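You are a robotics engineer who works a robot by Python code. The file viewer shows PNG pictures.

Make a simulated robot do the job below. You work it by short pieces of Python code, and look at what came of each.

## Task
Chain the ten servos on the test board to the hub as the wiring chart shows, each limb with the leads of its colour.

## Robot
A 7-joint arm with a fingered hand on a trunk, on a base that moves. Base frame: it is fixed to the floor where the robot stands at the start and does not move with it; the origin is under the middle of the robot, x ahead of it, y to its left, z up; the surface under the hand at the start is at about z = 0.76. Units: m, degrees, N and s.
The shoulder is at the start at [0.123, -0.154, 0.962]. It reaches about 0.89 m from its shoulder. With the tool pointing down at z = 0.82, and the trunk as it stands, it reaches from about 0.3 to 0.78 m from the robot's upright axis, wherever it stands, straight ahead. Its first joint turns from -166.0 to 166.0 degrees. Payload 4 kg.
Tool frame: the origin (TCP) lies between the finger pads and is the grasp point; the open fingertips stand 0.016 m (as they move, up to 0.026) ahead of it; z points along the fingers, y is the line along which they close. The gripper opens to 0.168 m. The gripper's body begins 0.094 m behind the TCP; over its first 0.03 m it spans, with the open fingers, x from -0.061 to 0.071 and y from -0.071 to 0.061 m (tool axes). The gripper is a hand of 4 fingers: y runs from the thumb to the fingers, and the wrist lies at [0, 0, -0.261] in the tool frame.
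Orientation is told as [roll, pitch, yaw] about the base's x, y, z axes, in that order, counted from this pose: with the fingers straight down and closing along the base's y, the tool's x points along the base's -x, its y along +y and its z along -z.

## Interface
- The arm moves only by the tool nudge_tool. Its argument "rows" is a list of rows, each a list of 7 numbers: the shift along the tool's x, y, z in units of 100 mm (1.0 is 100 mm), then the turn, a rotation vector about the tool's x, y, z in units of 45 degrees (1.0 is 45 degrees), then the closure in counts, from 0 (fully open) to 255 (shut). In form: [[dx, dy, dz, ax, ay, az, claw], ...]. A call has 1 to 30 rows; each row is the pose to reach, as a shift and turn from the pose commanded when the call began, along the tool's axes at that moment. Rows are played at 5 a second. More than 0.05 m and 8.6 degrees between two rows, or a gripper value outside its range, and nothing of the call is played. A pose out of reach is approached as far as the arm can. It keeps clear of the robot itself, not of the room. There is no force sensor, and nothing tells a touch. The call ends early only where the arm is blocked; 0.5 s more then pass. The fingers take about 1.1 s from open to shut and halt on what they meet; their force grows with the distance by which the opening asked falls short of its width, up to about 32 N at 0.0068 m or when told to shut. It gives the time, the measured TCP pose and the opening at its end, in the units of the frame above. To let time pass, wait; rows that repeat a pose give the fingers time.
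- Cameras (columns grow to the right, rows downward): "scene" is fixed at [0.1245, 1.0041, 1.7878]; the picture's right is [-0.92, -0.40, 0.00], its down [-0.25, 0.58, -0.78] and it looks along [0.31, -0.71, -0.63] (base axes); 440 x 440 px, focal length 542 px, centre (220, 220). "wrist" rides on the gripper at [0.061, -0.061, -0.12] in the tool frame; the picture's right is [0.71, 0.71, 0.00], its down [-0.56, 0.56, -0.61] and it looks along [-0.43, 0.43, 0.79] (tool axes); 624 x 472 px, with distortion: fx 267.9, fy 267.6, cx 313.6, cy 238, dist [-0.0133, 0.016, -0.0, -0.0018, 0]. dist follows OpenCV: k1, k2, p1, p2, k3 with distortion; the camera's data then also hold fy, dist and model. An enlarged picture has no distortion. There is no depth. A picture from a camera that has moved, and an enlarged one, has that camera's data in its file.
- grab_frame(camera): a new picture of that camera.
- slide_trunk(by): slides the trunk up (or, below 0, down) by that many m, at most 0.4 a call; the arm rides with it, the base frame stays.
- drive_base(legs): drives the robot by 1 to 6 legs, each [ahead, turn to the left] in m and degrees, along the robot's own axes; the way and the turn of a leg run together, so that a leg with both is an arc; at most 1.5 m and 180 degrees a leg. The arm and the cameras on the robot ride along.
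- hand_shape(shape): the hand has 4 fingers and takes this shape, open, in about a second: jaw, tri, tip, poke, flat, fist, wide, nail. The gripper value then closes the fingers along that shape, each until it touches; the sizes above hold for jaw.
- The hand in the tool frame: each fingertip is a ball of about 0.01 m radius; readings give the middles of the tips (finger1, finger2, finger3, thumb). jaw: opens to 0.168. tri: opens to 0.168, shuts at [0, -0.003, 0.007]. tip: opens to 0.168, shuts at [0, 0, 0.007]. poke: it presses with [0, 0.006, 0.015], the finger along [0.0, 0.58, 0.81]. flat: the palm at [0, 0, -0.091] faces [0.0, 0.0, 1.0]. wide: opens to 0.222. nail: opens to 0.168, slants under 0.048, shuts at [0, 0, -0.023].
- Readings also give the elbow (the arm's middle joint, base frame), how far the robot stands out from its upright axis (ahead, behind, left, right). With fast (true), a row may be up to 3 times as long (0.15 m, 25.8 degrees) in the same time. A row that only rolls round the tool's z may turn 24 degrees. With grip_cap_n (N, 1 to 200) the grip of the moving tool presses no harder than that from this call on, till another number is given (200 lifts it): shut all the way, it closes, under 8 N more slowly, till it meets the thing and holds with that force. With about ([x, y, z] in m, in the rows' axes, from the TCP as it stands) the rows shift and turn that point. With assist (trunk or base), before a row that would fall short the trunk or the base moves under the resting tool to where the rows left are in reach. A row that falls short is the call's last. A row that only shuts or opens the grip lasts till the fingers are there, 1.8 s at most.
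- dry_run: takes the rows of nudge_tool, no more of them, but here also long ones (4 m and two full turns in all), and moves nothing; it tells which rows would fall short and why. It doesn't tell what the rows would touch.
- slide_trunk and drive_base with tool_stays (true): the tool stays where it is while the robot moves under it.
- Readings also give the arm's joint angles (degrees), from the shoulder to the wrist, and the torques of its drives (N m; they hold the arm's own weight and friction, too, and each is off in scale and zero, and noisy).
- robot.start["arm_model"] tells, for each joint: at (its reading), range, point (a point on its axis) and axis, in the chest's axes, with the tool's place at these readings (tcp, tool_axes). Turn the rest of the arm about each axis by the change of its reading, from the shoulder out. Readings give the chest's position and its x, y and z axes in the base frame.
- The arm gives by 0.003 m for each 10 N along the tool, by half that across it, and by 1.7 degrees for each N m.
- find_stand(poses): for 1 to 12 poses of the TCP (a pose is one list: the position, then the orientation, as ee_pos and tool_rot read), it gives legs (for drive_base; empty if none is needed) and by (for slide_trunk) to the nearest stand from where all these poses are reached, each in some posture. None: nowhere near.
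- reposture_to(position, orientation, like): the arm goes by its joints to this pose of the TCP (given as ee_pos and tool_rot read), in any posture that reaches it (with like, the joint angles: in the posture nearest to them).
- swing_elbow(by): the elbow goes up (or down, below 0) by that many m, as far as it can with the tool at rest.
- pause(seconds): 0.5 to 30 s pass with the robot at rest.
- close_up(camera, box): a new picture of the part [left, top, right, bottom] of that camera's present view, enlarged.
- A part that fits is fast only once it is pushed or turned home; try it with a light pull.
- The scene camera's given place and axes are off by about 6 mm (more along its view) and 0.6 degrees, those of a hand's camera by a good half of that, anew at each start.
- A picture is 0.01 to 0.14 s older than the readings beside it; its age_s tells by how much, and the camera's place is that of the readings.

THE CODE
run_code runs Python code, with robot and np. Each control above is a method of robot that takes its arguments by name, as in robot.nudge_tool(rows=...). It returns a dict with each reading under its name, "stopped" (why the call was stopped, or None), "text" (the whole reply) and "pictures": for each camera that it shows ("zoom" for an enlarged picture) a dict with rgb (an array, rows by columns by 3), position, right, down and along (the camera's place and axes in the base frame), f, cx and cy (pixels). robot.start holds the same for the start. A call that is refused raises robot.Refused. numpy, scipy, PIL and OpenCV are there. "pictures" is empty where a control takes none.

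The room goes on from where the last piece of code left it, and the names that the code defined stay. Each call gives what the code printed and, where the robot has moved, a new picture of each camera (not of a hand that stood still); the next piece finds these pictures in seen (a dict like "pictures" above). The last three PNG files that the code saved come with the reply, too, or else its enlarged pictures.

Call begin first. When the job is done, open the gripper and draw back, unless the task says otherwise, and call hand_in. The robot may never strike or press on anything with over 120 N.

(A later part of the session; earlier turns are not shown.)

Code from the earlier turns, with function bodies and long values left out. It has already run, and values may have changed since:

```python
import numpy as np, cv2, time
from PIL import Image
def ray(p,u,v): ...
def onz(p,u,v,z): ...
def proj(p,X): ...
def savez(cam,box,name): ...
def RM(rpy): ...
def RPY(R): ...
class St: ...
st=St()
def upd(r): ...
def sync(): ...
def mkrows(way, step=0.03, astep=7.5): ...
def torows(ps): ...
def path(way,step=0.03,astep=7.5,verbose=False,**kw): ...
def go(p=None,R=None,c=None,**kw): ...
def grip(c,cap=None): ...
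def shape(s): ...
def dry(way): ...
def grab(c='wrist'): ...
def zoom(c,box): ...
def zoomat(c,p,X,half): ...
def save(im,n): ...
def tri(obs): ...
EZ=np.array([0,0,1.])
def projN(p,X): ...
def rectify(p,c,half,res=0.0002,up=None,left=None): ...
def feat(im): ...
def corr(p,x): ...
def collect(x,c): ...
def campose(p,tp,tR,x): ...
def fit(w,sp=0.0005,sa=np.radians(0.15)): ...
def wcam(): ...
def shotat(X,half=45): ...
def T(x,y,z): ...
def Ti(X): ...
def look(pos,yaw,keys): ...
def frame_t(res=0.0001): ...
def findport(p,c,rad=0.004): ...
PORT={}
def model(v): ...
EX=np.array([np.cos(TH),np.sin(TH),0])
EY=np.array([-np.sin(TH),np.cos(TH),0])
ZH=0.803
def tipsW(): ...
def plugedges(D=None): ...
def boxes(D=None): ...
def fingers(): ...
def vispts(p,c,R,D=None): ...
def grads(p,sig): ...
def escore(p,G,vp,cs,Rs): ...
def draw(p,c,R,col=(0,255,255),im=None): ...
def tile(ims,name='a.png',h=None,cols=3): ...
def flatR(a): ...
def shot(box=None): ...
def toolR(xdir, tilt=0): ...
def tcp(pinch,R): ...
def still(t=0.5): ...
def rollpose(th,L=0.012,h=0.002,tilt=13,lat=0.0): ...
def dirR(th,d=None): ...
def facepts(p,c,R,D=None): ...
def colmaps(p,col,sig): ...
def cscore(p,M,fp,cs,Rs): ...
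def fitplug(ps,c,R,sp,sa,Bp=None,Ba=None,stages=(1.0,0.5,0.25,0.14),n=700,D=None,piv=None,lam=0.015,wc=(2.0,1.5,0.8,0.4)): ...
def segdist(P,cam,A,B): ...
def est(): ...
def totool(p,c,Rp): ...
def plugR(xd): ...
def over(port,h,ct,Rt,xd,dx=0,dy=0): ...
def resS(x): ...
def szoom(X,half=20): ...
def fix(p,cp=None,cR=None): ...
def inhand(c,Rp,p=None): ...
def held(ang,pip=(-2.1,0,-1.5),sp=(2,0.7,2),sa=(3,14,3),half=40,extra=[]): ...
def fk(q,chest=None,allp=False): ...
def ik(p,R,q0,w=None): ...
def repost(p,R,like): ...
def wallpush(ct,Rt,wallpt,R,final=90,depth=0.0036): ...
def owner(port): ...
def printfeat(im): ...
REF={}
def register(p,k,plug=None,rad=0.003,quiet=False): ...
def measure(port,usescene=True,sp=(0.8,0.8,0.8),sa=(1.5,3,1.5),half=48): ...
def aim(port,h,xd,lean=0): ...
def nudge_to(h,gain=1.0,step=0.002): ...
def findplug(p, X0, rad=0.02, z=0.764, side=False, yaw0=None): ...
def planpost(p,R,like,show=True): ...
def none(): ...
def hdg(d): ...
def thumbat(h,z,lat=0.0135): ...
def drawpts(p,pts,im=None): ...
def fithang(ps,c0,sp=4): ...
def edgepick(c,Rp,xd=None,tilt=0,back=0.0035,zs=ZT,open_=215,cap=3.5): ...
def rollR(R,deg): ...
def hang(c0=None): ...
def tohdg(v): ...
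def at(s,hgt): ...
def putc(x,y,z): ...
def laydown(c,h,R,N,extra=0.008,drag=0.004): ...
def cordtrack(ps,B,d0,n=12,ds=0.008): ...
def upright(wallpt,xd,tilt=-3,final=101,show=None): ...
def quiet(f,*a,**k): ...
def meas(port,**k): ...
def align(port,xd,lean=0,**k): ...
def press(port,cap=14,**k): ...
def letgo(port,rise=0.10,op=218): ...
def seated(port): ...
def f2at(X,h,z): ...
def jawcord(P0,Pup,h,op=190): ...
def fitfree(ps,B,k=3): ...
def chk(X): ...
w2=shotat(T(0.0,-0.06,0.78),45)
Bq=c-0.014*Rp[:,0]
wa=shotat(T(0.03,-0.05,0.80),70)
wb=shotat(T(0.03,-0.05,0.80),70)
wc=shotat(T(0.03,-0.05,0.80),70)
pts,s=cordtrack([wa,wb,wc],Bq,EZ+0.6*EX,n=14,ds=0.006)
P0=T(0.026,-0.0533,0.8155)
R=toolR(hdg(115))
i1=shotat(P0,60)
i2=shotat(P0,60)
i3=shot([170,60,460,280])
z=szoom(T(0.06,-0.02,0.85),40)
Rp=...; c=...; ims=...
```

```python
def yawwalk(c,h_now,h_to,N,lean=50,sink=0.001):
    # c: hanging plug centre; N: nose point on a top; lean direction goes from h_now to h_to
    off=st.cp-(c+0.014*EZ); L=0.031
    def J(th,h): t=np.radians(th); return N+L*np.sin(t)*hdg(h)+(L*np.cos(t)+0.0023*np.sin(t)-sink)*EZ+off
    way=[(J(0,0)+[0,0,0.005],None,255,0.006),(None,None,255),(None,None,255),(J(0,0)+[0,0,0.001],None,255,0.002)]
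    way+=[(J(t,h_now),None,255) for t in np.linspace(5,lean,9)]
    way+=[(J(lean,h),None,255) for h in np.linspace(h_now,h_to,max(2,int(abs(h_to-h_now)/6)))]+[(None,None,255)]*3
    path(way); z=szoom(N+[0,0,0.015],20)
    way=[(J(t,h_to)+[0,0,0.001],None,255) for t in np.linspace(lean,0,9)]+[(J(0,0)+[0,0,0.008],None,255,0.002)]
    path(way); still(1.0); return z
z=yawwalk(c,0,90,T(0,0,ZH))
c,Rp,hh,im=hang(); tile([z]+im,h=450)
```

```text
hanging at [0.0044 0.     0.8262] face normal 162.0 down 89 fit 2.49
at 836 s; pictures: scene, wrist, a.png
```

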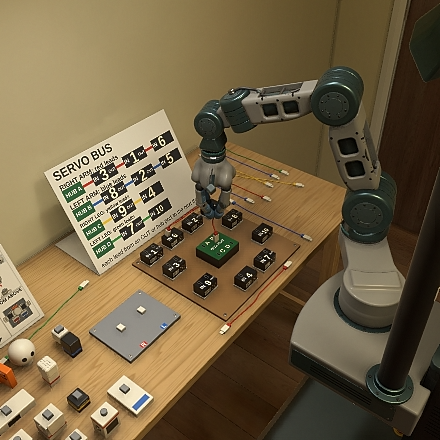

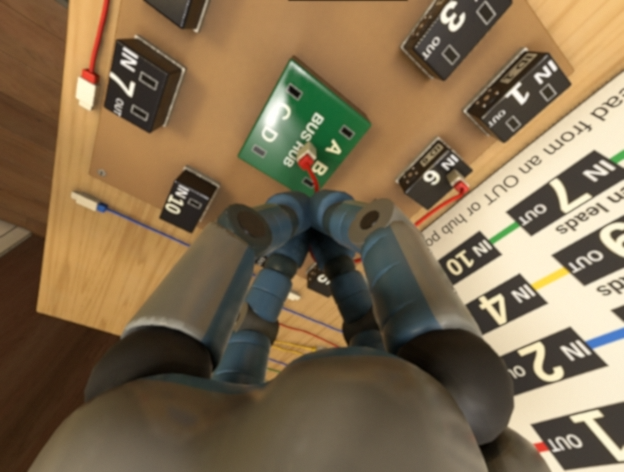

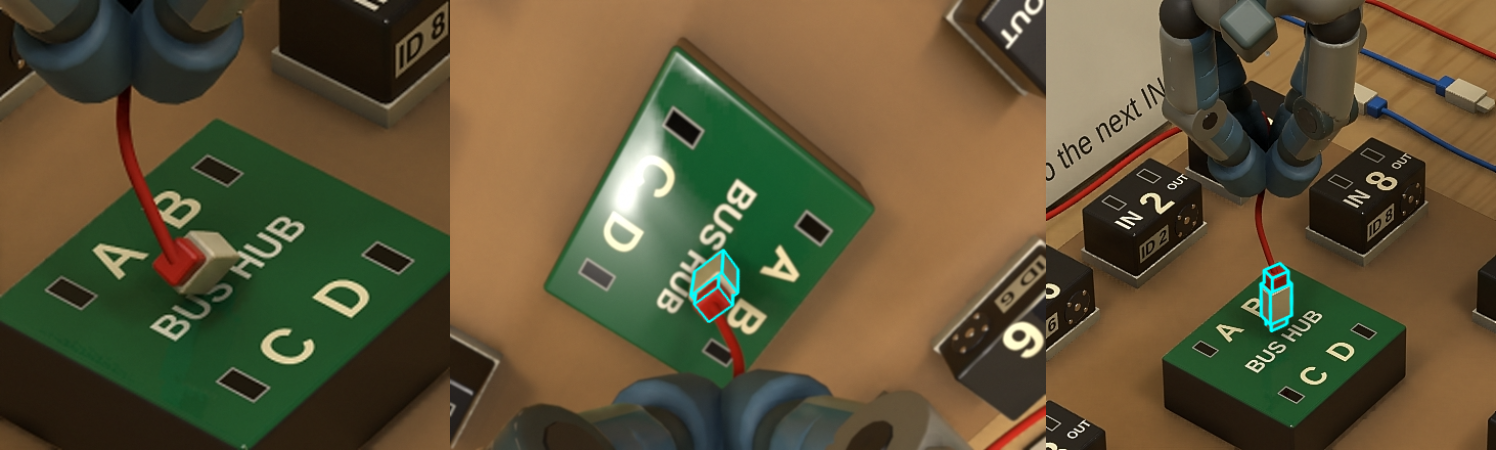

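```python
def yawflat(c,h_now,h_to,N,drag=0.018,rise=True,zj=0.0035):
    off=st.cp-(c+0.014*EZ); L=0.031; Lp=0.019
    def J(th,h): t=np.radians(th); return N+L*np.sin(t)*hdg(h)+(L*np.cos(t)+zj*np.sin(t))*EZ+off
    way=[(J(0,0)+[0,0,0.005],None,255,0.006),(None,None,255),(None,None,255),(J(0,0)+[0,0,0.001],None,255,0.002)]
    way+=[(J(t,h_now),None,255) for t in np.linspace(5,90,14)]+[(None,None,255)]*2
    Pv=J(90,h_now)-Lp*hdg(h_now)
    way+=[(Pv+Lp*hdg(h),None,255) for h in np.linspace(h_now,h_to,max(2,int(abs(h_to-h_now)/7)))]
    E=Pv+(Lp+drag)*hdg(h_to); way+=[(E,None,255,0.003),(None,None,255)]
    path(way); still(); z=szoom(E-off,20); w=shotat(E-off,50)
    if rise:
        N2=E-L*hdg(h_to)-zj*EZ
        path([(N2+L*np.sin(t)*hdg(h_to)+(L*np.cos(t)+zj)*EZ,None,255) for t in np.radians(np.linspace(85,0,12))]+[(N2+(L+0.009)*EZ,None,255,0.002)]); still(1.0)
    return [z,w]
z=yawflat(c,162,90,T(0.012,-0.016,ZH))
c,Rp,hh,im=hang(); tile(z+im,h=450,cols=4)
```

```text
hanging at [ 0.0011 -0.0056  0.8285] face normal 133.0 down 89 fit 2.7
at 850 s; pictures: scene, wrist
```

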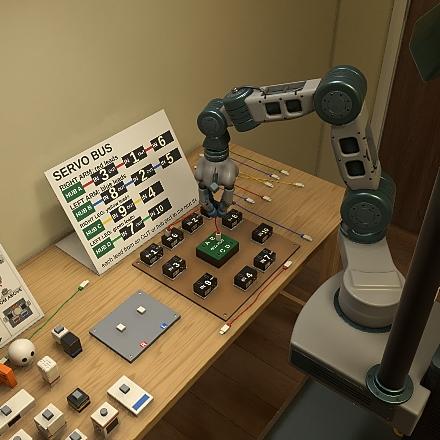

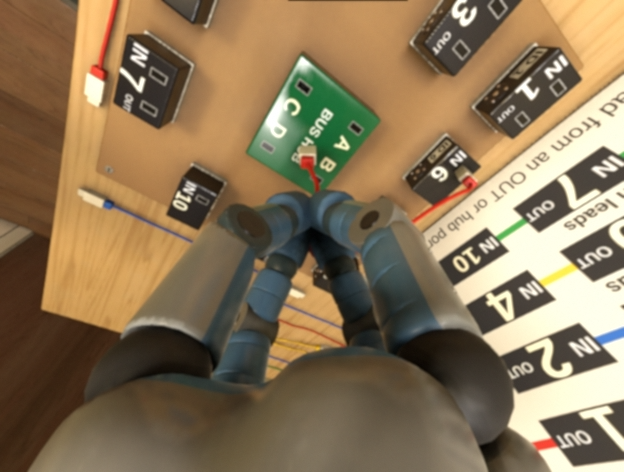

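```python
tile(z+im,name='b.png',h=450,cols=4)
cq,Rq=fitfree(z,onz(z[1],312,236,ZH+0.004) if False else T(-0.0,0.025,ZH+0.004))
```

```text
plug [0.0004 0.0072 0.8074] down 9 axis hdg -63 width hdg 27 width elev 0 fit 2.12
at 850 s; pictures: none, as the robot has not moved
```

```python
import os,time
print(os.getcwd(), os.path.getmtime('a.png'), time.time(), [f for f in os.listdir('.') if f.endswith('png')][-5:])
tile([draw(z[0],cq,Rq),draw(z[1],cq,Rq)],name='c.png',h=450,cols=4)
print(os.path.getmtime('c.png'),os.path.getsize('c.png'))
```

```text
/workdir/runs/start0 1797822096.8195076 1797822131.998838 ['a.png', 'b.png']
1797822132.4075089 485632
at 850 s; pictures: c.png
```

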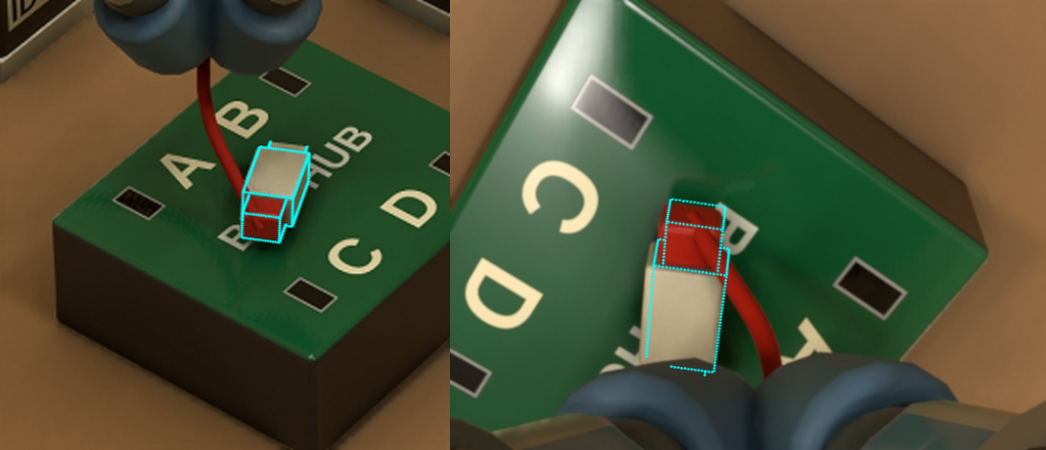

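```python
_tile=tile
def tile(ims,name='a.png',h=None,cols=3):
    _tile(ims,name,h,cols); im=Image.open(name)
    if max(im.size)>1900: k=1900/max(im.size); im.resize((int(im.size[0]*k),int(im.size[1]*k)),Image.LANCZOS).save(name)
def flatfit(Jp,h,zs=ZH,scene=True,sa=25):
    # plug lying with its joint near Jp, boot toward heading h
    c0=np.r_[(Jp-0.014*hdg(h))[:2],zs+0.0043]; ps=[shotat(c0,45)]+([szoom(c0,16)] if scene else [])
    c,Rp,s_,x=fitplug(ps,c0,flatR(-hdg(h)),[4,4,0.6],[3,5,sa],piv=np.array([-0.014,0,0]),stages=(1.5,0.8,0.4,0.2))
    hh=tohdg(-Rp[:,0])%360; print(' flat at',np.round(Ti(c),4),'boot hdg',round(hh,1),'slope',round(np.degrees(np.arcsin(-Rp[2,0]))),'fit',round(s_,2),round(st.cc,2)); st.fit=s_
    return c,Rp,hh,[draw(p,c,Rp) for p in ps]
def layflat(c,h,N,zj=0.002):
    off=st.cp-(c+0.014*EZ); L=0.031
    def J(th): t=np.radians(th); return N+L*np.sin(t)*hdg(h)+(L*np.cos(t)+zj*np.sin(t))*EZ+off
    way=[(J(0)+[0,0,0.005],None,255,0.006),(None,None,255),(None,None,255),(J(0)+[0,0,0.001],None,255,0.002)]
    way+=[(J(t),None,255) for t in np.linspace(5,90,14)]+[(J(90)+0.003*hdg(h),None,255)]
    path(way); still(); return flatfit(st.cp-off,h)
def steer(c,hh,h_to,Lp=0.027):
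    d=(h_to-hh+180)%360-180; Pv=st.cp-Lp*hdg(hh); Jp=c+0.014*hdg(hh); p0=st.cp.copy(); n=max(3,int(abs(d)/6))
    path([(Pv+(Lp+0.004*(i+1)/n)*hdg(hh+d*(i+1)/n),None,255) for i in range(n)]); still()
    return flatfit(Jp+st.cp-p0,h_to,sa=15)
def liftup(hh,extra=0.009):
    L=0.031; N2=st.cp-L*hdg(hh)
    path([(N2+(L*np.sin(t)+0.002)*hdg(hh)+L*np.cos(t)*EZ,None,255) for t in np.radians(np.linspace(85,0,12))]+[(N2+0.002*hdg(hh)+(L+extra)*EZ,None,255,0.002)]); still(1.0)
c,Rp,hh,im=layflat(c,133,T(0.008,-0.016,ZH)); ims=im
for i in range(4):
    if abs(hh-90)<3: break
    c,Rp,hh,im=steer(c,hh,90-np.sign(hh-90)*2)
liftup(hh); c,Rp,hh,im2=hang(); tile(ims+im+im2,h=400,cols=4)
```

```text
flat at [-0.0062 -0.0025  0.8075] boot hdg 135.1 slope 3 fit 1.73 0.51
 flat at [-0.0013  0.0034  0.807 ] boot hdg 112.2 slope 8 fit 1.55 0.86
 flat at [0.0033 0.0084 0.8073] boot hdg 93.2 slope 12 fit 1.7 0.91
 flat at [0.0042 0.0114 0.8076] boot hdg 90.5 slope 12 fit 1.79 0.89
hanging at [ 0.0153 -0.      0.8318] face normal 66.1 down 90 fit 2.45
at 865 s; pictures: scene, wrist, a.png
```

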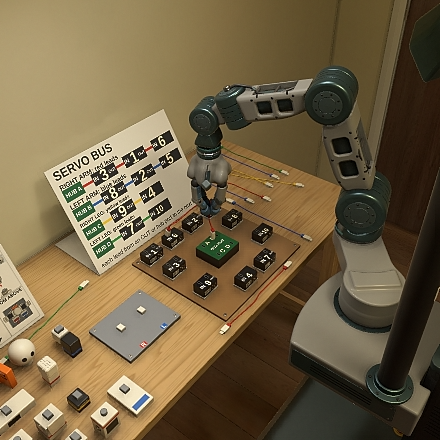

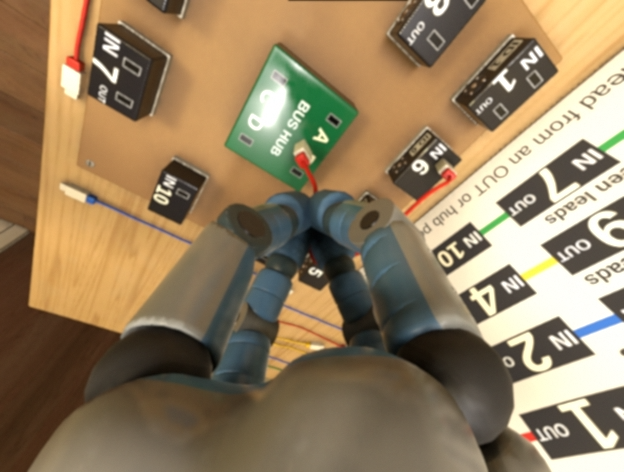

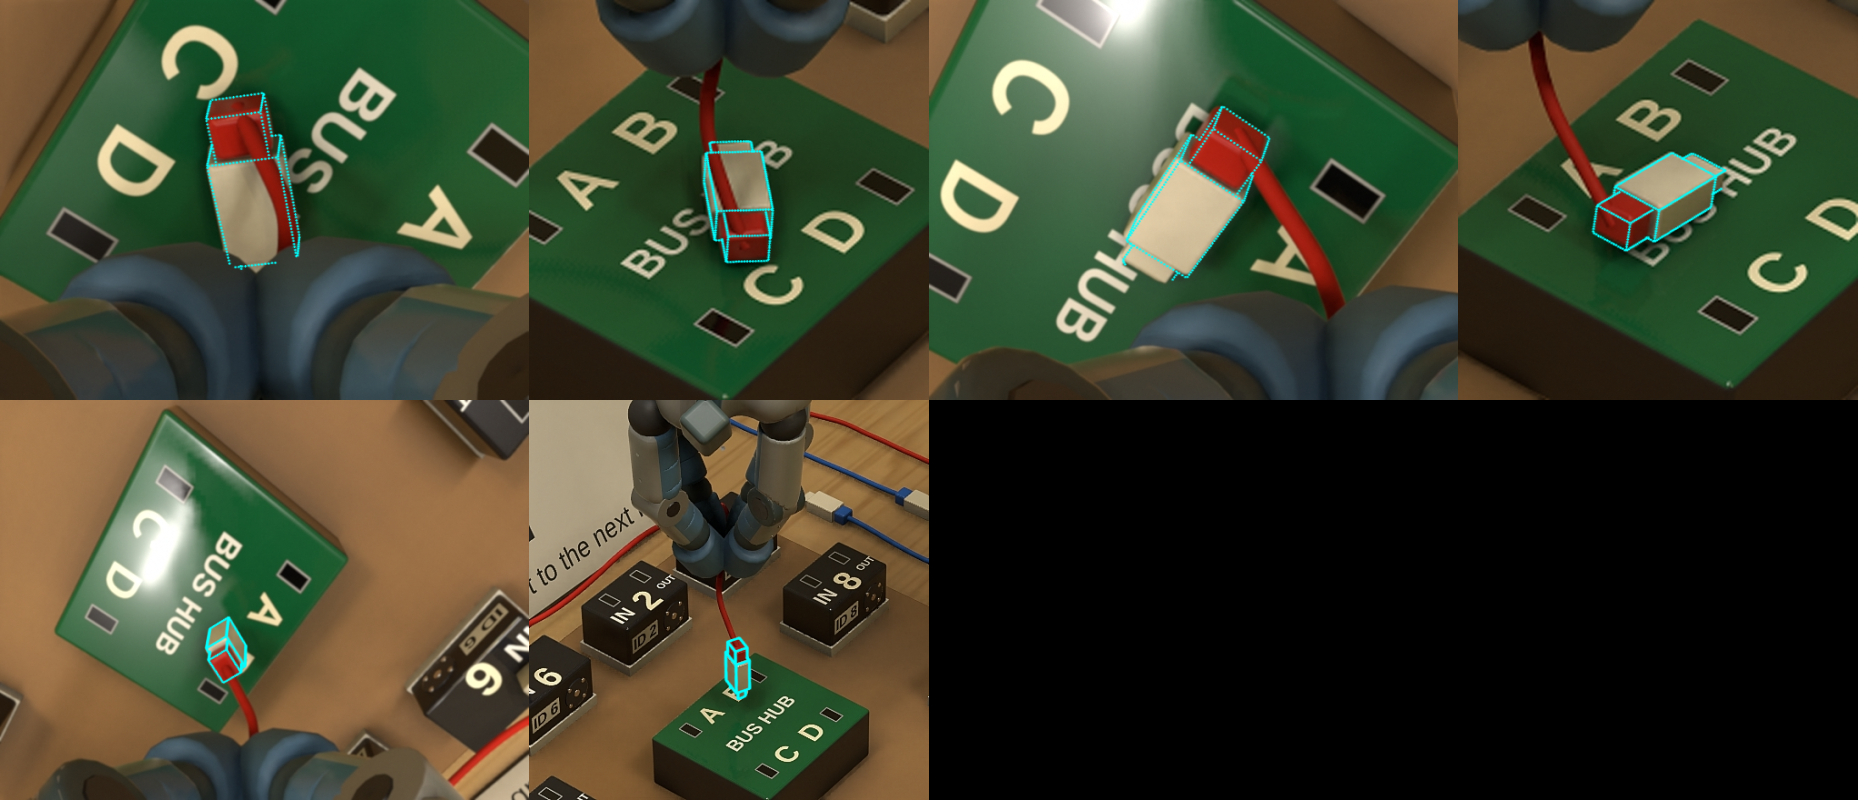

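```python
def square(c,W,n,push=0.009,wait=4,dz=0.003):
    # hanging plug centre c; W point on a top edge, n outward normal
    off=st.cp-c; A=W+0.014*n+dz*EZ
    path([(np.r_[A[:2],max(c[2],ZH+0.024)]+off,None,255,0.008),(None,None,255),(A+off,None,255,0.005),(W+(0.004-push)*n+dz*EZ+off,None,255,0.002)]); still(wait)
    z=szoom(W,16)
    path([(A+off,None,255,0.0015),(None,None,255),(np.r_[A[:2],ZH+0.024]+off,None,255,0.005)]); still(1)
    return [z]
z=square(c,T(0.01,0.0447,ZH),EY)
c,Rp,hh,im2=hang(); tile(z+im2,h=450)
```

```text
hanging at [0.003  0.0624 0.8292] face normal 88.3 down 90 fit 2.8
at 880 s; pictures: scene, wrist, a.png
```

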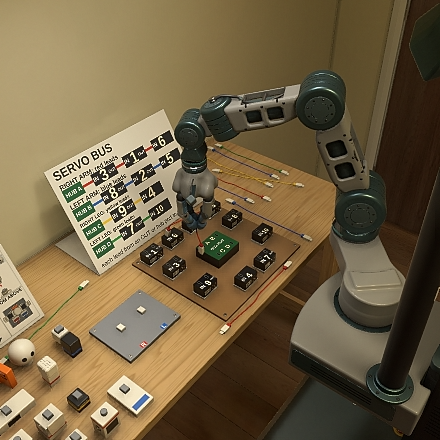

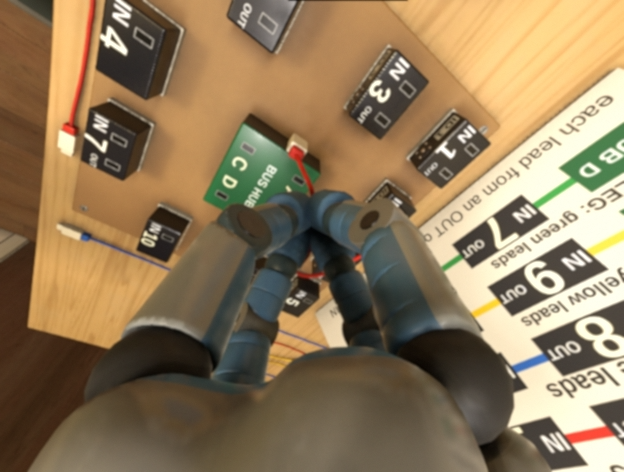

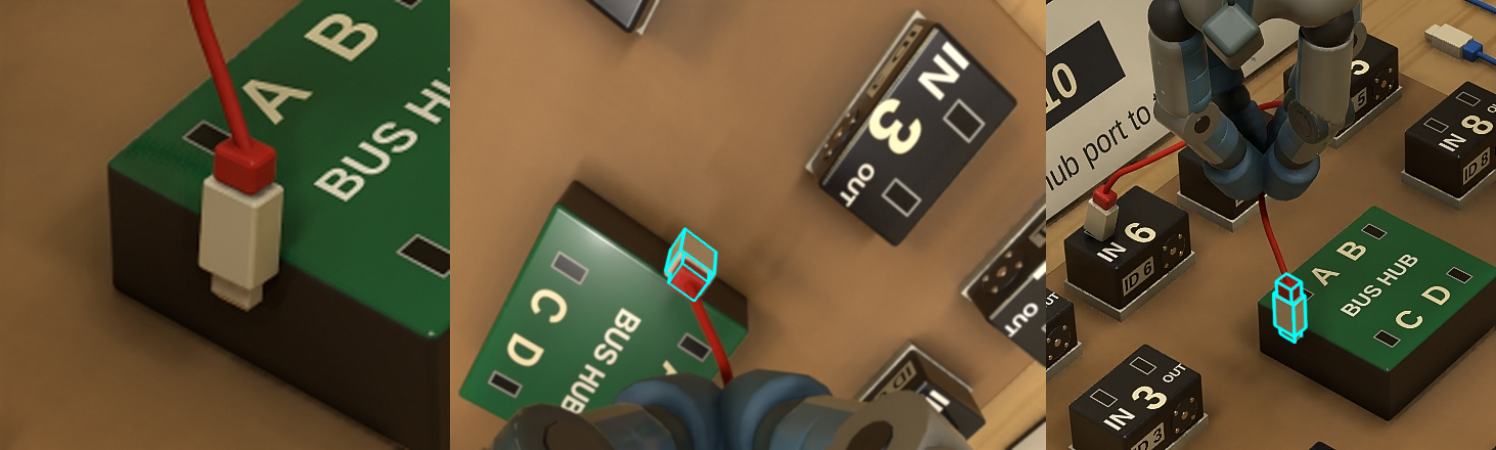

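```python
print(list(REF.keys()))
def sethang(c,Rp): st.ct=st.R.T@(c-st.p); st.Rt=st.R.T@Rp
def hmeas(port,sp=2.5,sa=(6,3,3),usescene=True,half=42,verbose=True):
    c0=st.p+st.R@st.ct; R0=st.R@st.Rt
    p=shotat(c0+0.008*R0[:,0],half); p=register(p,owner(port),(c0,R0),quiet=True)
    ps=[p]+([szoom(c0,16)] if usescene else [])
    c,Rp,s_,x=fitplug(ps,c0,R0,[sp]*3,sa,stages=(1.2,0.6,0.3,0.14) if sp>1.2 else (0.7,0.4,0.2,0.14))
    tip=c+0.017*Rp[:,0]; e=(Ti(tip)-Ti(PORT[port]))*1000; A=np.stack([EX,EY,EZ])@Rp
    st.e=e; st.lean=np.degrees(A[:2,0]); st.yawerr=np.degrees(np.arctan(A[1,1]/A[0,1])); st.m=(p,c,Rp); sethang(c,Rp); st.fit=s_
    if verbose: print('  tip',np.round(e,1),'lean',np.round(st.lean,1),'yaw',round(st.yawerr,1),'fit',round(s_,2),round(st.cc,2),'err',np.round((st.p-st.cp)*1000,1))
    out=[]
    for q in ps:
        im=draw(q,c,Rp); pts=projN(q,np.array([PORT[port]+a*0.0058*EX+b*0.0034*EY for a,b in((1,1),(1,-1),(-1,-1),(-1,1))]))
        for u,v in pts: cv2.circle(im,(int(u),int(v)),2,(255,0,255),-1)
        out.append(im)
    return out
def hto(h,k=1.0,step=0.002): go(st.cp-k*(st.e[0]*EX+st.e[1]*EY)/1000+(h-st.e[2])/1000*EZ,step=step); still(1.0)
d=PORT['1o']+[0,0,0.017+0.010]-c
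path([(st.cp+d*[1,1,0]*0.6+[0,0,0.003],None,255,0.006),(st.cp+d,None,255,0.004)]); still(1.5)
c,Rp,hh,im2=hang(); sethang(c,Rp); ims=hmeas('1o'); hto(3); ims+=hmeas('1o'); hto(1.5); ims+=hmeas('1o',1)
tile(im2+ims,h=400,cols=4)
```

```text
['1', '6', '2', '5', '3', '8', '9', '10', '4', '7', 'H']
hanging at [0.1276 0.0559 0.816 ] face normal 88.3 down 78 fit 2.4
  tip [ -0.2 -55.2  -4. ] lean [12.4  2.2] yaw -0.8 fit 1.47 0.79 err [-0.2 -0.1  0. ]
  tip [-2.7  3.2  0.2] lean [15.  1.] yaw 1.1 fit 0.46 0.14 err [ 1.  -0.8  1. ]
  tip [-1.1 -2.   2.9] lean [14.8 -1.5] yaw 4.2 fit 0.41 0.06 err [ 0.  -0.8  1.9]
at 897 s; pictures: scene, wrist, a.png
```

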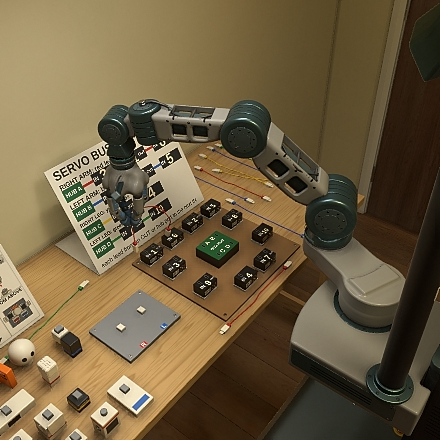

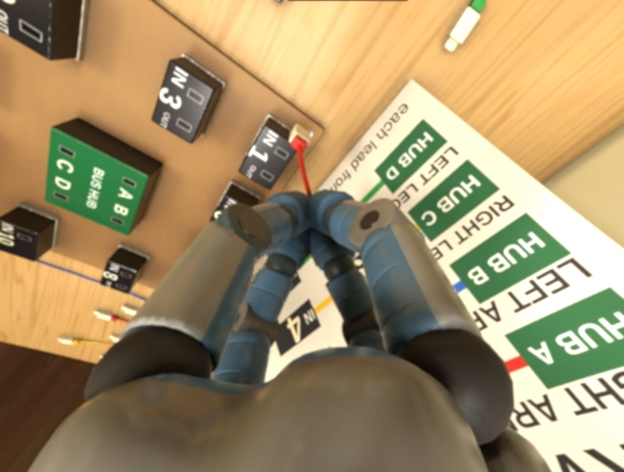

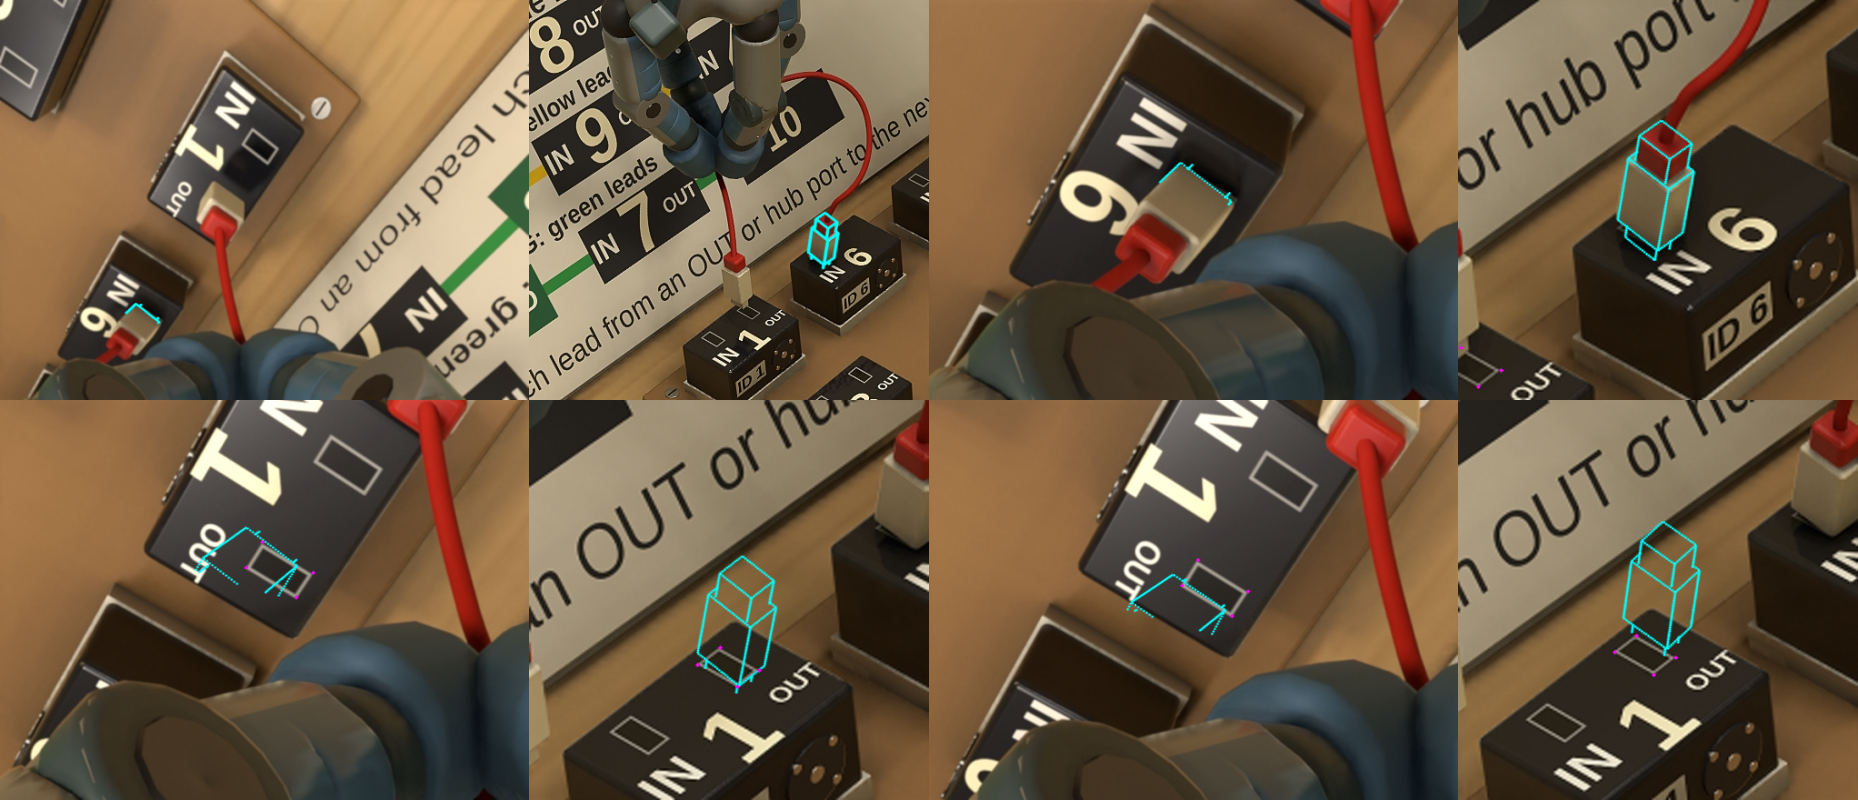

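```python
go(st.cp-0.055*EY,step=0.005); still(1.5); print(np.round((st.p-st.cp)*1000,1), st.r['joint angles'])
c,Rp,hh,im2=hang(PORT['1o']+[0,0,0.036]); sethang(c,Rp); ims=hmeas('1o')
tile(im2+ims,h=400,cols=4)
```

```text
[ 0.9  0.1 -0.6] [28.4, -49.4, 38.0, 65.7, 1.0, 76.4, 30.2]
hanging at [0.1322 0.1182 0.842 ] face normal 87.4 down 90 fit 2.46
  tip [ 0.9  6.  21.6] lean [ 0.2 -0.6] yaw -1.8 fit 1.36 0.91 err [ 0.9  0.1 -0.6]
at 902 s; pictures: scene, wrist, a.png
```

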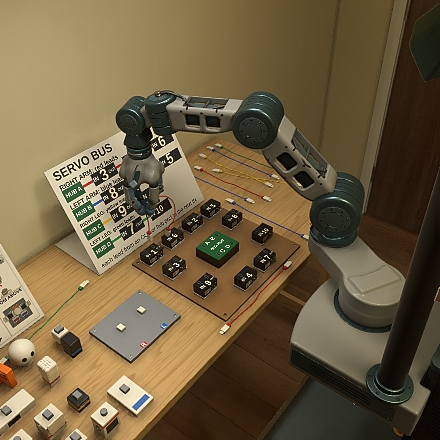

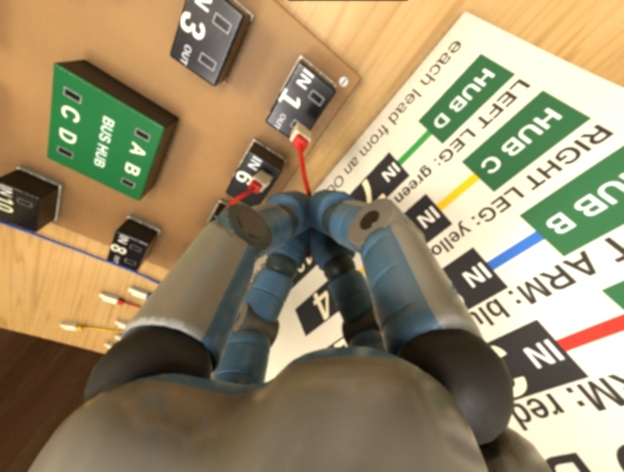

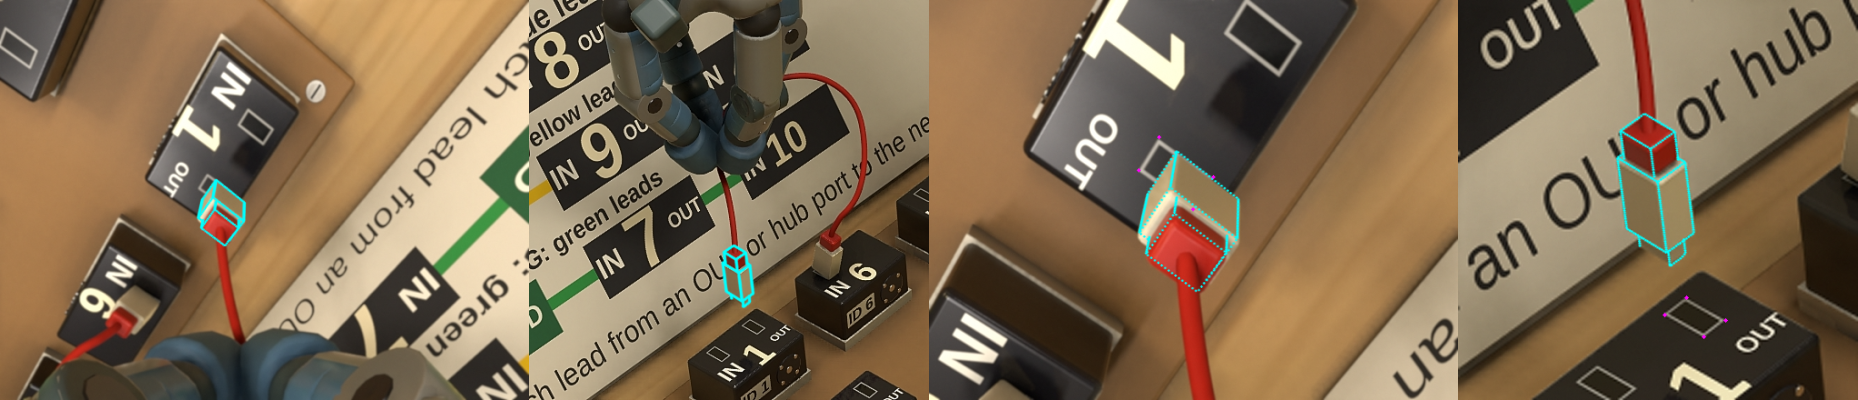

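```python
def hto(h,k=1.0,step=0.002,lim=12):
    assert st.fit>1.0 and np.hypot(*st.e[:2])<lim, 'bad fit'
    dv=-k*(st.e[0]*EX+st.e[1]*EY)/1000
    path([(st.cp+dv,None,255,0.002),(None,None,255),(st.cp+dv+(h-st.e[2])/1000*EZ,None,255,step)]); still(1.0)
hto(5,step=0.004); hmeas('1o'); hto(1.5); ims=hmeas('1o',1)
if np.hypot(*st.e[:2])>0.6: hto(1.5); ims=hmeas('1o',1)
hto(-2,0.7,0.001); ims+=hmeas('1o',1)
for i in range(2):
    go(st.cp-[0,0,0.002],step=0.001); still(1); im=hmeas('1o',1.2)
tile(ims+im,h=400,cols=4)
```

```text
tip [-0.6  1.1  6.2] lean [-0.6  0.4] yaw -2.1 fit 1.45 0.94 err [0.9 0.4 1.5]
  tip [0.5 0.7 2.3] lean [-0.4  0.3] yaw -2.2 fit 1.4 0.93 err [ 1.5 -0.7  0.7]
  tip [-0.9  0.9  1.4] lean [-0.4 -1.7] yaw -1.0 fit 1.57 0.88 err [-0.1  0.1 -0.1]
  tip [ 0.3 -0.1 -0.3] lean [ 4.9 -1. ] yaw -0.7 fit 1.4 0.9 err [0.3 0.2 0.3]
  tip [ 0.1 -0.   0.2] lean [ 8.7 -1.9] yaw -0.9 fit 1.39 0.87 err [ 0.8  0.3 -0.5]
  tip [ 0.4 -0.4 -0.5] lean [ 9.1 -1.2] yaw -1.1 fit 1.44 0.88 err [ 0.1 -1.6  1.4]
at 915 s; pictures: scene, wrist, a.png
```

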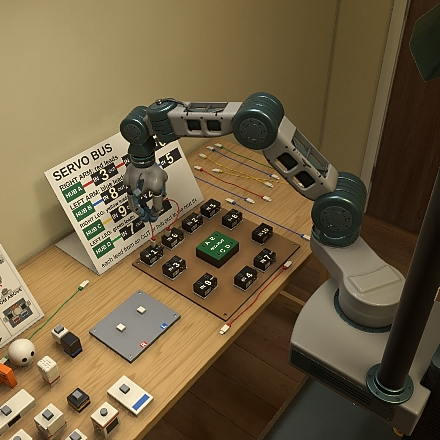

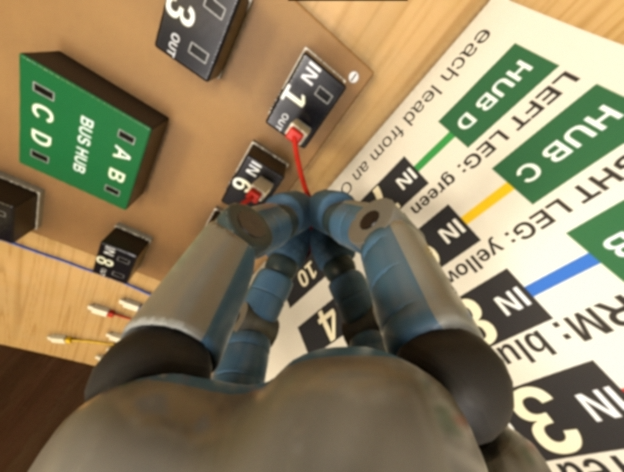

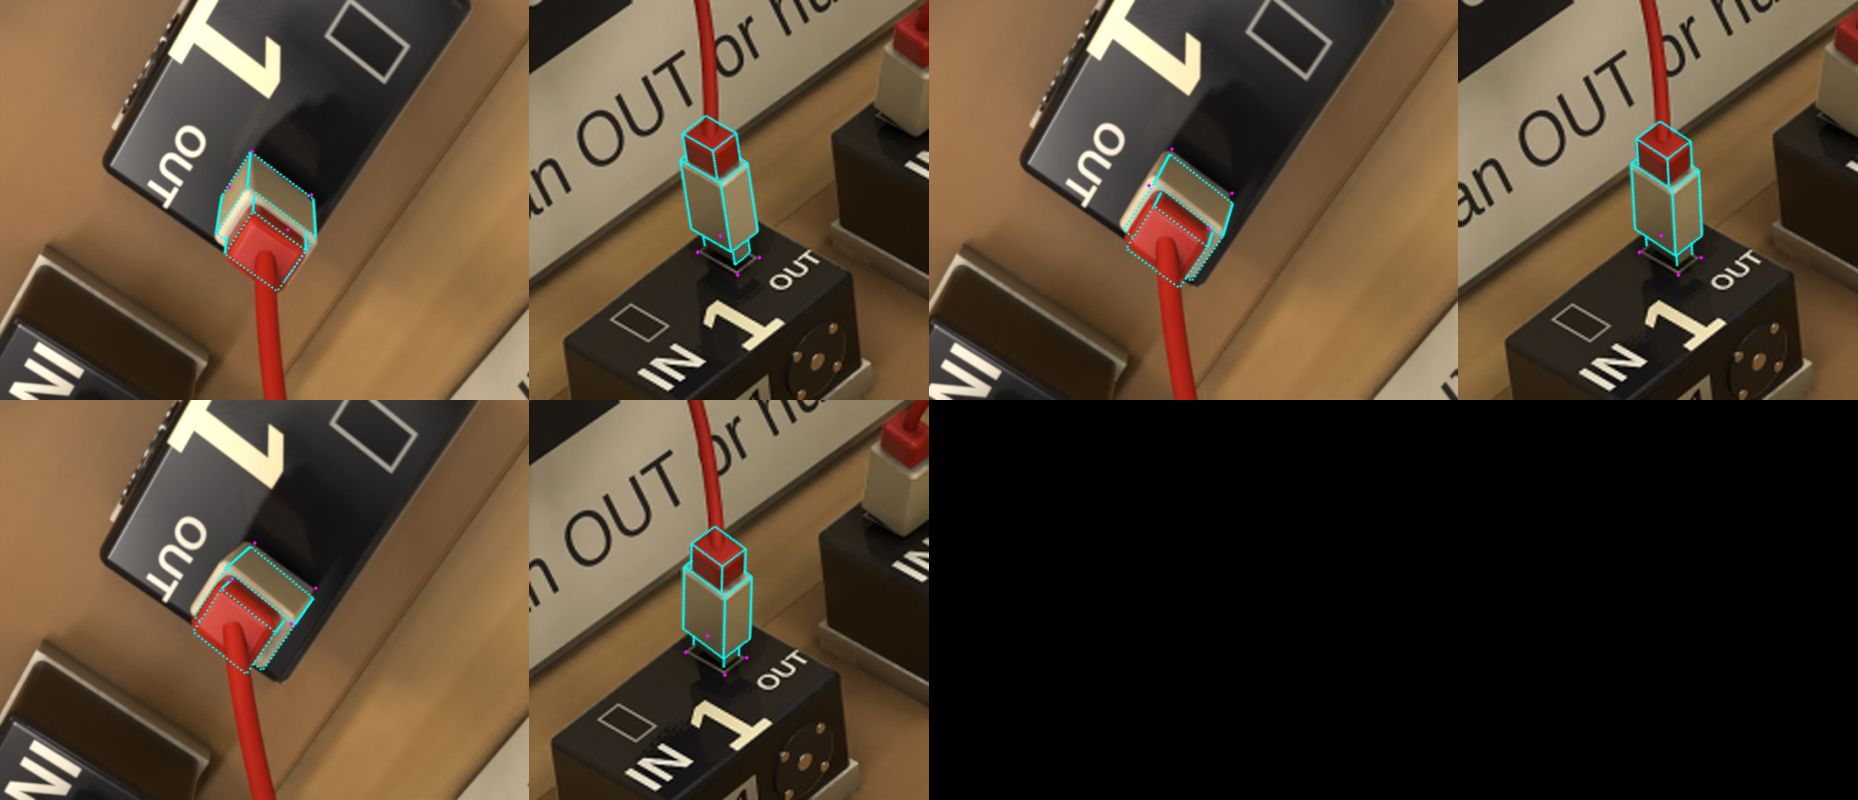

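```python
go(st.cp+[0,0,0.018],step=0.003); still(1)
c,Rp,hh,im2=hang(PORT['1o']+[0,0,0.03])
d=T(0.0,0.02,c[2])-c
go(st.cp+d,step=0.006); still(1.5)
c,Rp,hh,im2=hang(T(0,0.02,c[2]))
c,Rp,hh,ims=layflat(c,hh+180,T(0.0,0.018,ZH))
path([(None,None,240),(None,None,225),(None,None,200),(None,None,160)]); still()
go(st.cp+[0,0,0.06]-0.03*EX+0.01*EY,step=0.008); still()
w=shot(); z=szoom(T(0.06,0.02,0.83),35)
tile(ims+[w,z],h=450,cols=2)
```

```text
hanging at [0.131  0.11   0.8326] face normal 74.0 down 87 fit 2.14
hanging at [0.0134 0.01   0.8255] face normal 79.5 down 90 fit 2.65
 flat at [-0.0013  0.0004  0.8076] boot hdg 261.3 slope -5 fit 2.23 0.95
at 937 s; pictures: scene, wrist, a.png
```

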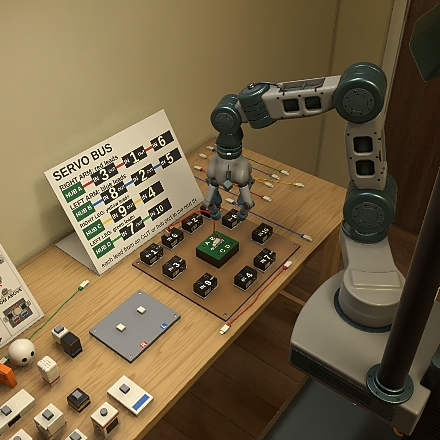

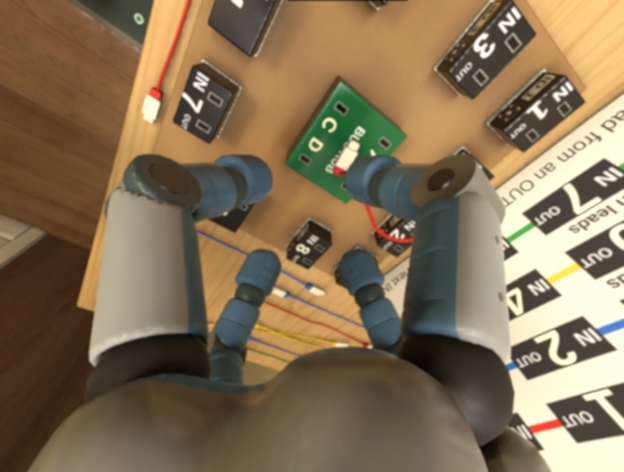

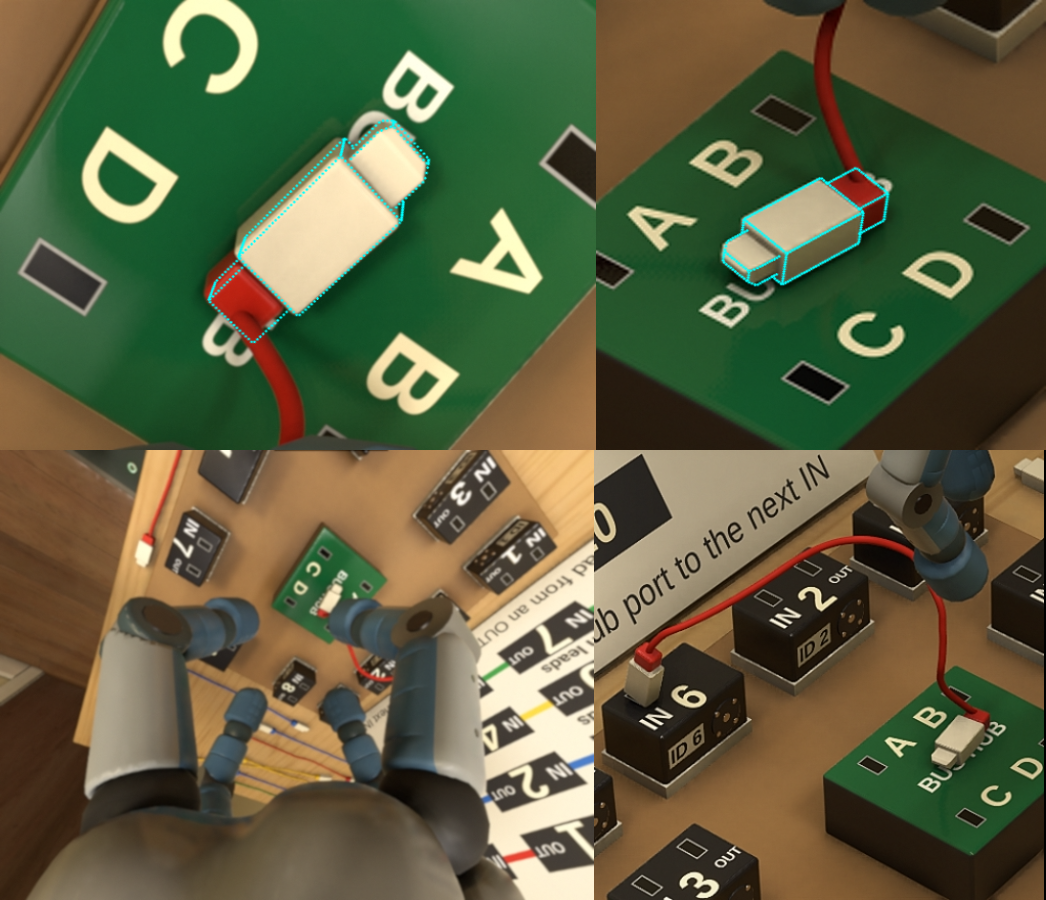

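```python
grip(0); go(T(0.10,0.03,0.92),toolR(hdg(90))); still()
wa=shotat(PORT['6i']+[0,0,0.015],30); wA=shot([150,60,480,310]); z=szoom(PORT['6i']+[0,0,0.012],14); Z=szoom(T(0.07,0.0,0.82),35)
go(T(0.08,0.0,0.92),toolR(hdg(140))); still(); wB=shot([150,60,480,310]); wb=shotat(PORT['6i']+[0,0,0.015],30)
c6,R6,s_,x=fitplug([wa,wb,z],PORT['6i']+[0,0,0.013],plugR(-EY),[2,2,2],[5,10,10]); print(np.round((Ti(c6+0.017*R6[:,0])-Ti(PORT['6i']))*1000,1),np.round(np.degrees((np.stack([EX,EY])@R6[:,0])),1),s_)
p6,s=cordtrack([wA,wB,Z],c6-0.017*R6[:,0],EZ-0.5*EY,n=8,ds=0.006); print(np.round([Ti(p) for p in p6],4))
c,Rp,s_,x=fitplug([wA,wB,Z],c,Rp,[3,3,0.5],[3,3,10]); Bq=c-0.014*Rp[:,0]
pts,s=cordtrack([wA,wB,Z],Bq,EX+0.6*EZ,n=10,ds=0.006); print(np.round([Ti(p) for p in pts],4))
tile([draw(wa,c6,R6),draw(wb,c6,R6),draw(z,c6,R6)]+[drawpts(p,np.r_[pts,p6]) for p in (wA,wB,Z)],h=450)
```

```text
[ 1.1  0.1 -5.4] [14.1  3.6] 1.2742958127083885
[[0.1244 0.0534 0.8305]
 [0.1238 0.0525 0.8364]
 [0.1197 0.0513 0.8406]
 [0.1156 0.0483 0.8437]
 [0.1114 0.045  0.8464]
 [0.1077 0.0409 0.8489]
 [0.1046 0.0364 0.8512]
 [0.1014 0.0318 0.8535]
 [0.0983 0.0272 0.8558]]
[[ 0.0059 -0.0168  0.8068]
 [ 0.0089 -0.0161  0.812 ]
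 [ 0.0101 -0.0132  0.8171]
 [ 0.011  -0.0096  0.8218]
 [ 0.0115 -0.0064  0.8269]
 [ 0.0123 -0.0036  0.8321]
 [ 0.0129 -0.0022  0.8379]
 [ 0.0112 -0.0007  0.8435]
 [ 0.0094  0.0001  0.8491]
 [ 0.0095 -0.0004  0.8551]
 [ 0.0101 -0.0015  0.861 ]]
at 942 s; pictures: scene, wrist, a.png
```

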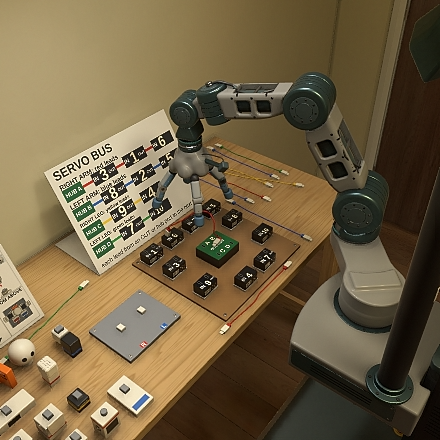

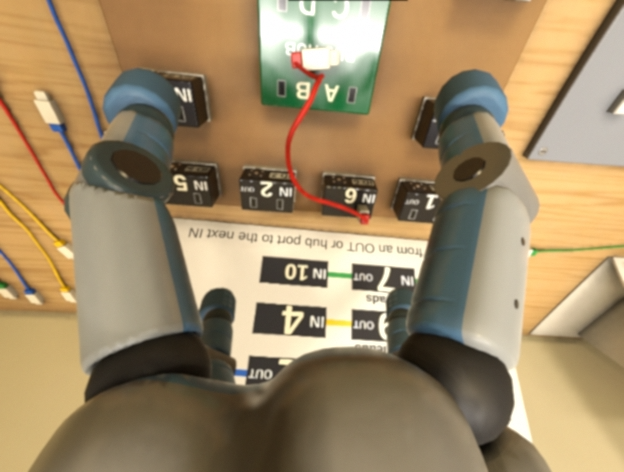

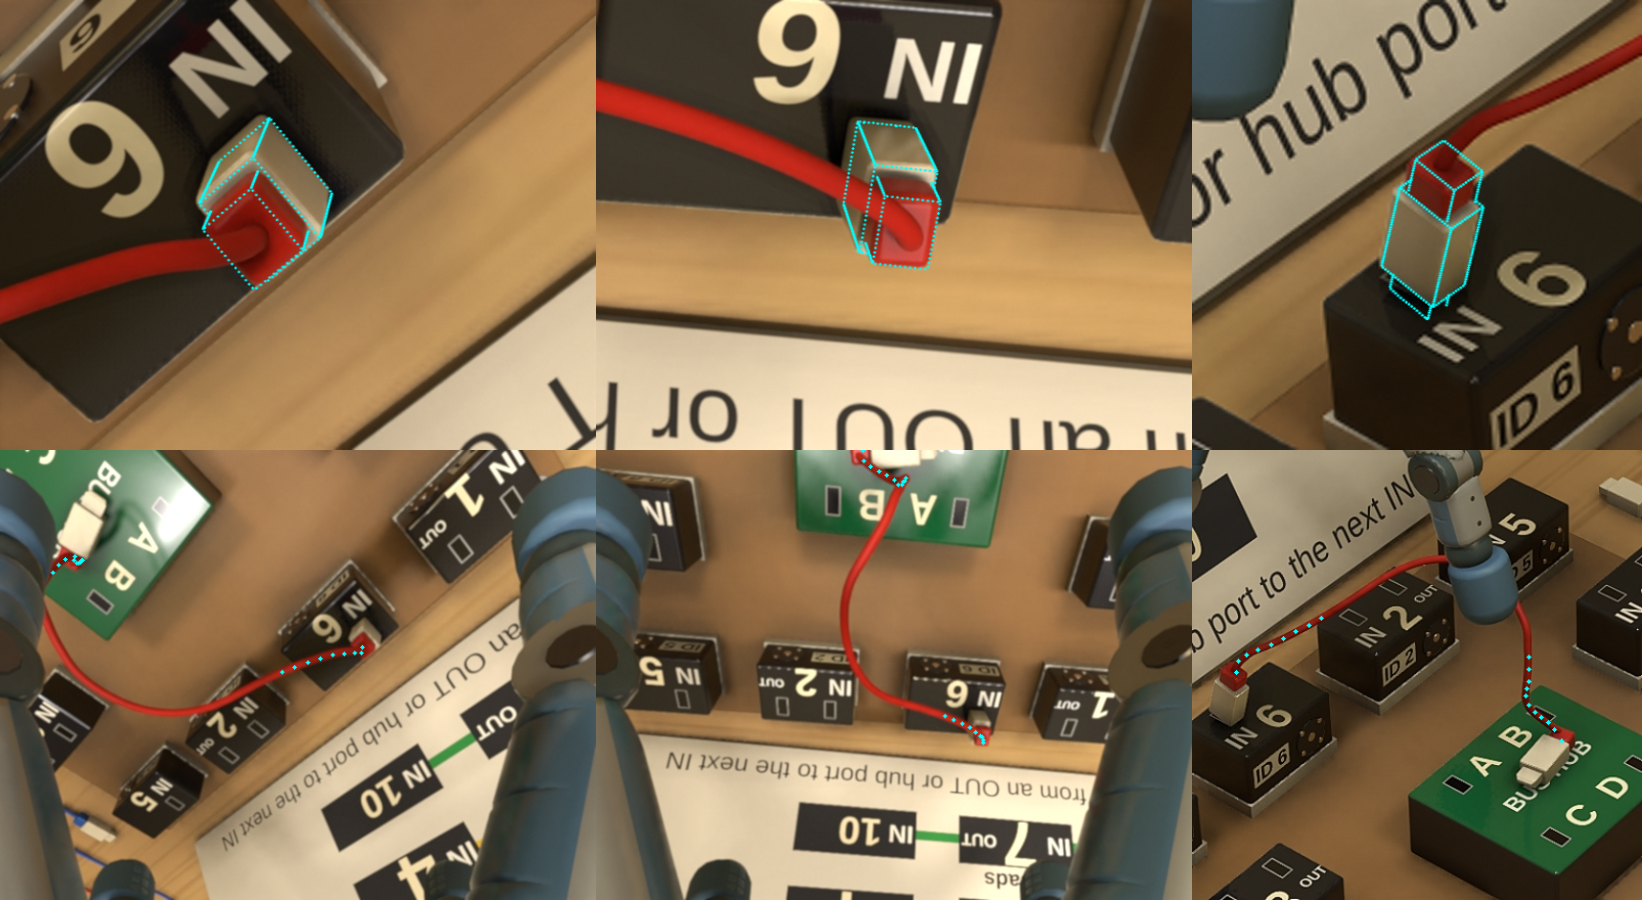

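```python
G=c6-0.006*R6[:,0]; R=toolR(hdg(90))
path([(tcp(G+[0,0,0.08],R),R,100),(tcp(G+[0,0,0.04],R),R,195,0.012),(tcp(G+[0,0,0.012],R),R,210,0.006),(tcp(G,R),R,212,0.004),(None,None,212)]); still()
sethang(c6,R6); ims=hmeas('6i',1.5,(3,4,4))
grip(255,cap=5); still(0.7); print(st.w,np.round(st.tips*1000,1).tolist()); ims+=hmeas('6i',1.5,(3,4,4))
tile(ims,h=450,cols=2)
```

```text
tip [-0.3  1.  -3.9] lean [12.7  2.6] yaw -0.4 fit 1.39 0.78 err [0.7 1.1 0.5]
0.0093 [[12.3, 0.2, 7.3], [0.3, 12.9, 7.1], [-12.1, -0.7, 5.7], [0.1, -15.0, 5.8]]
  tip [ 1.6  5.9 -3.9] lean [14.3 11.5] yaw 1.2 fit 1.14 0.46 err [1.2 0.7 0.1]
at 949 s; pictures: scene, wrist, a.png
```

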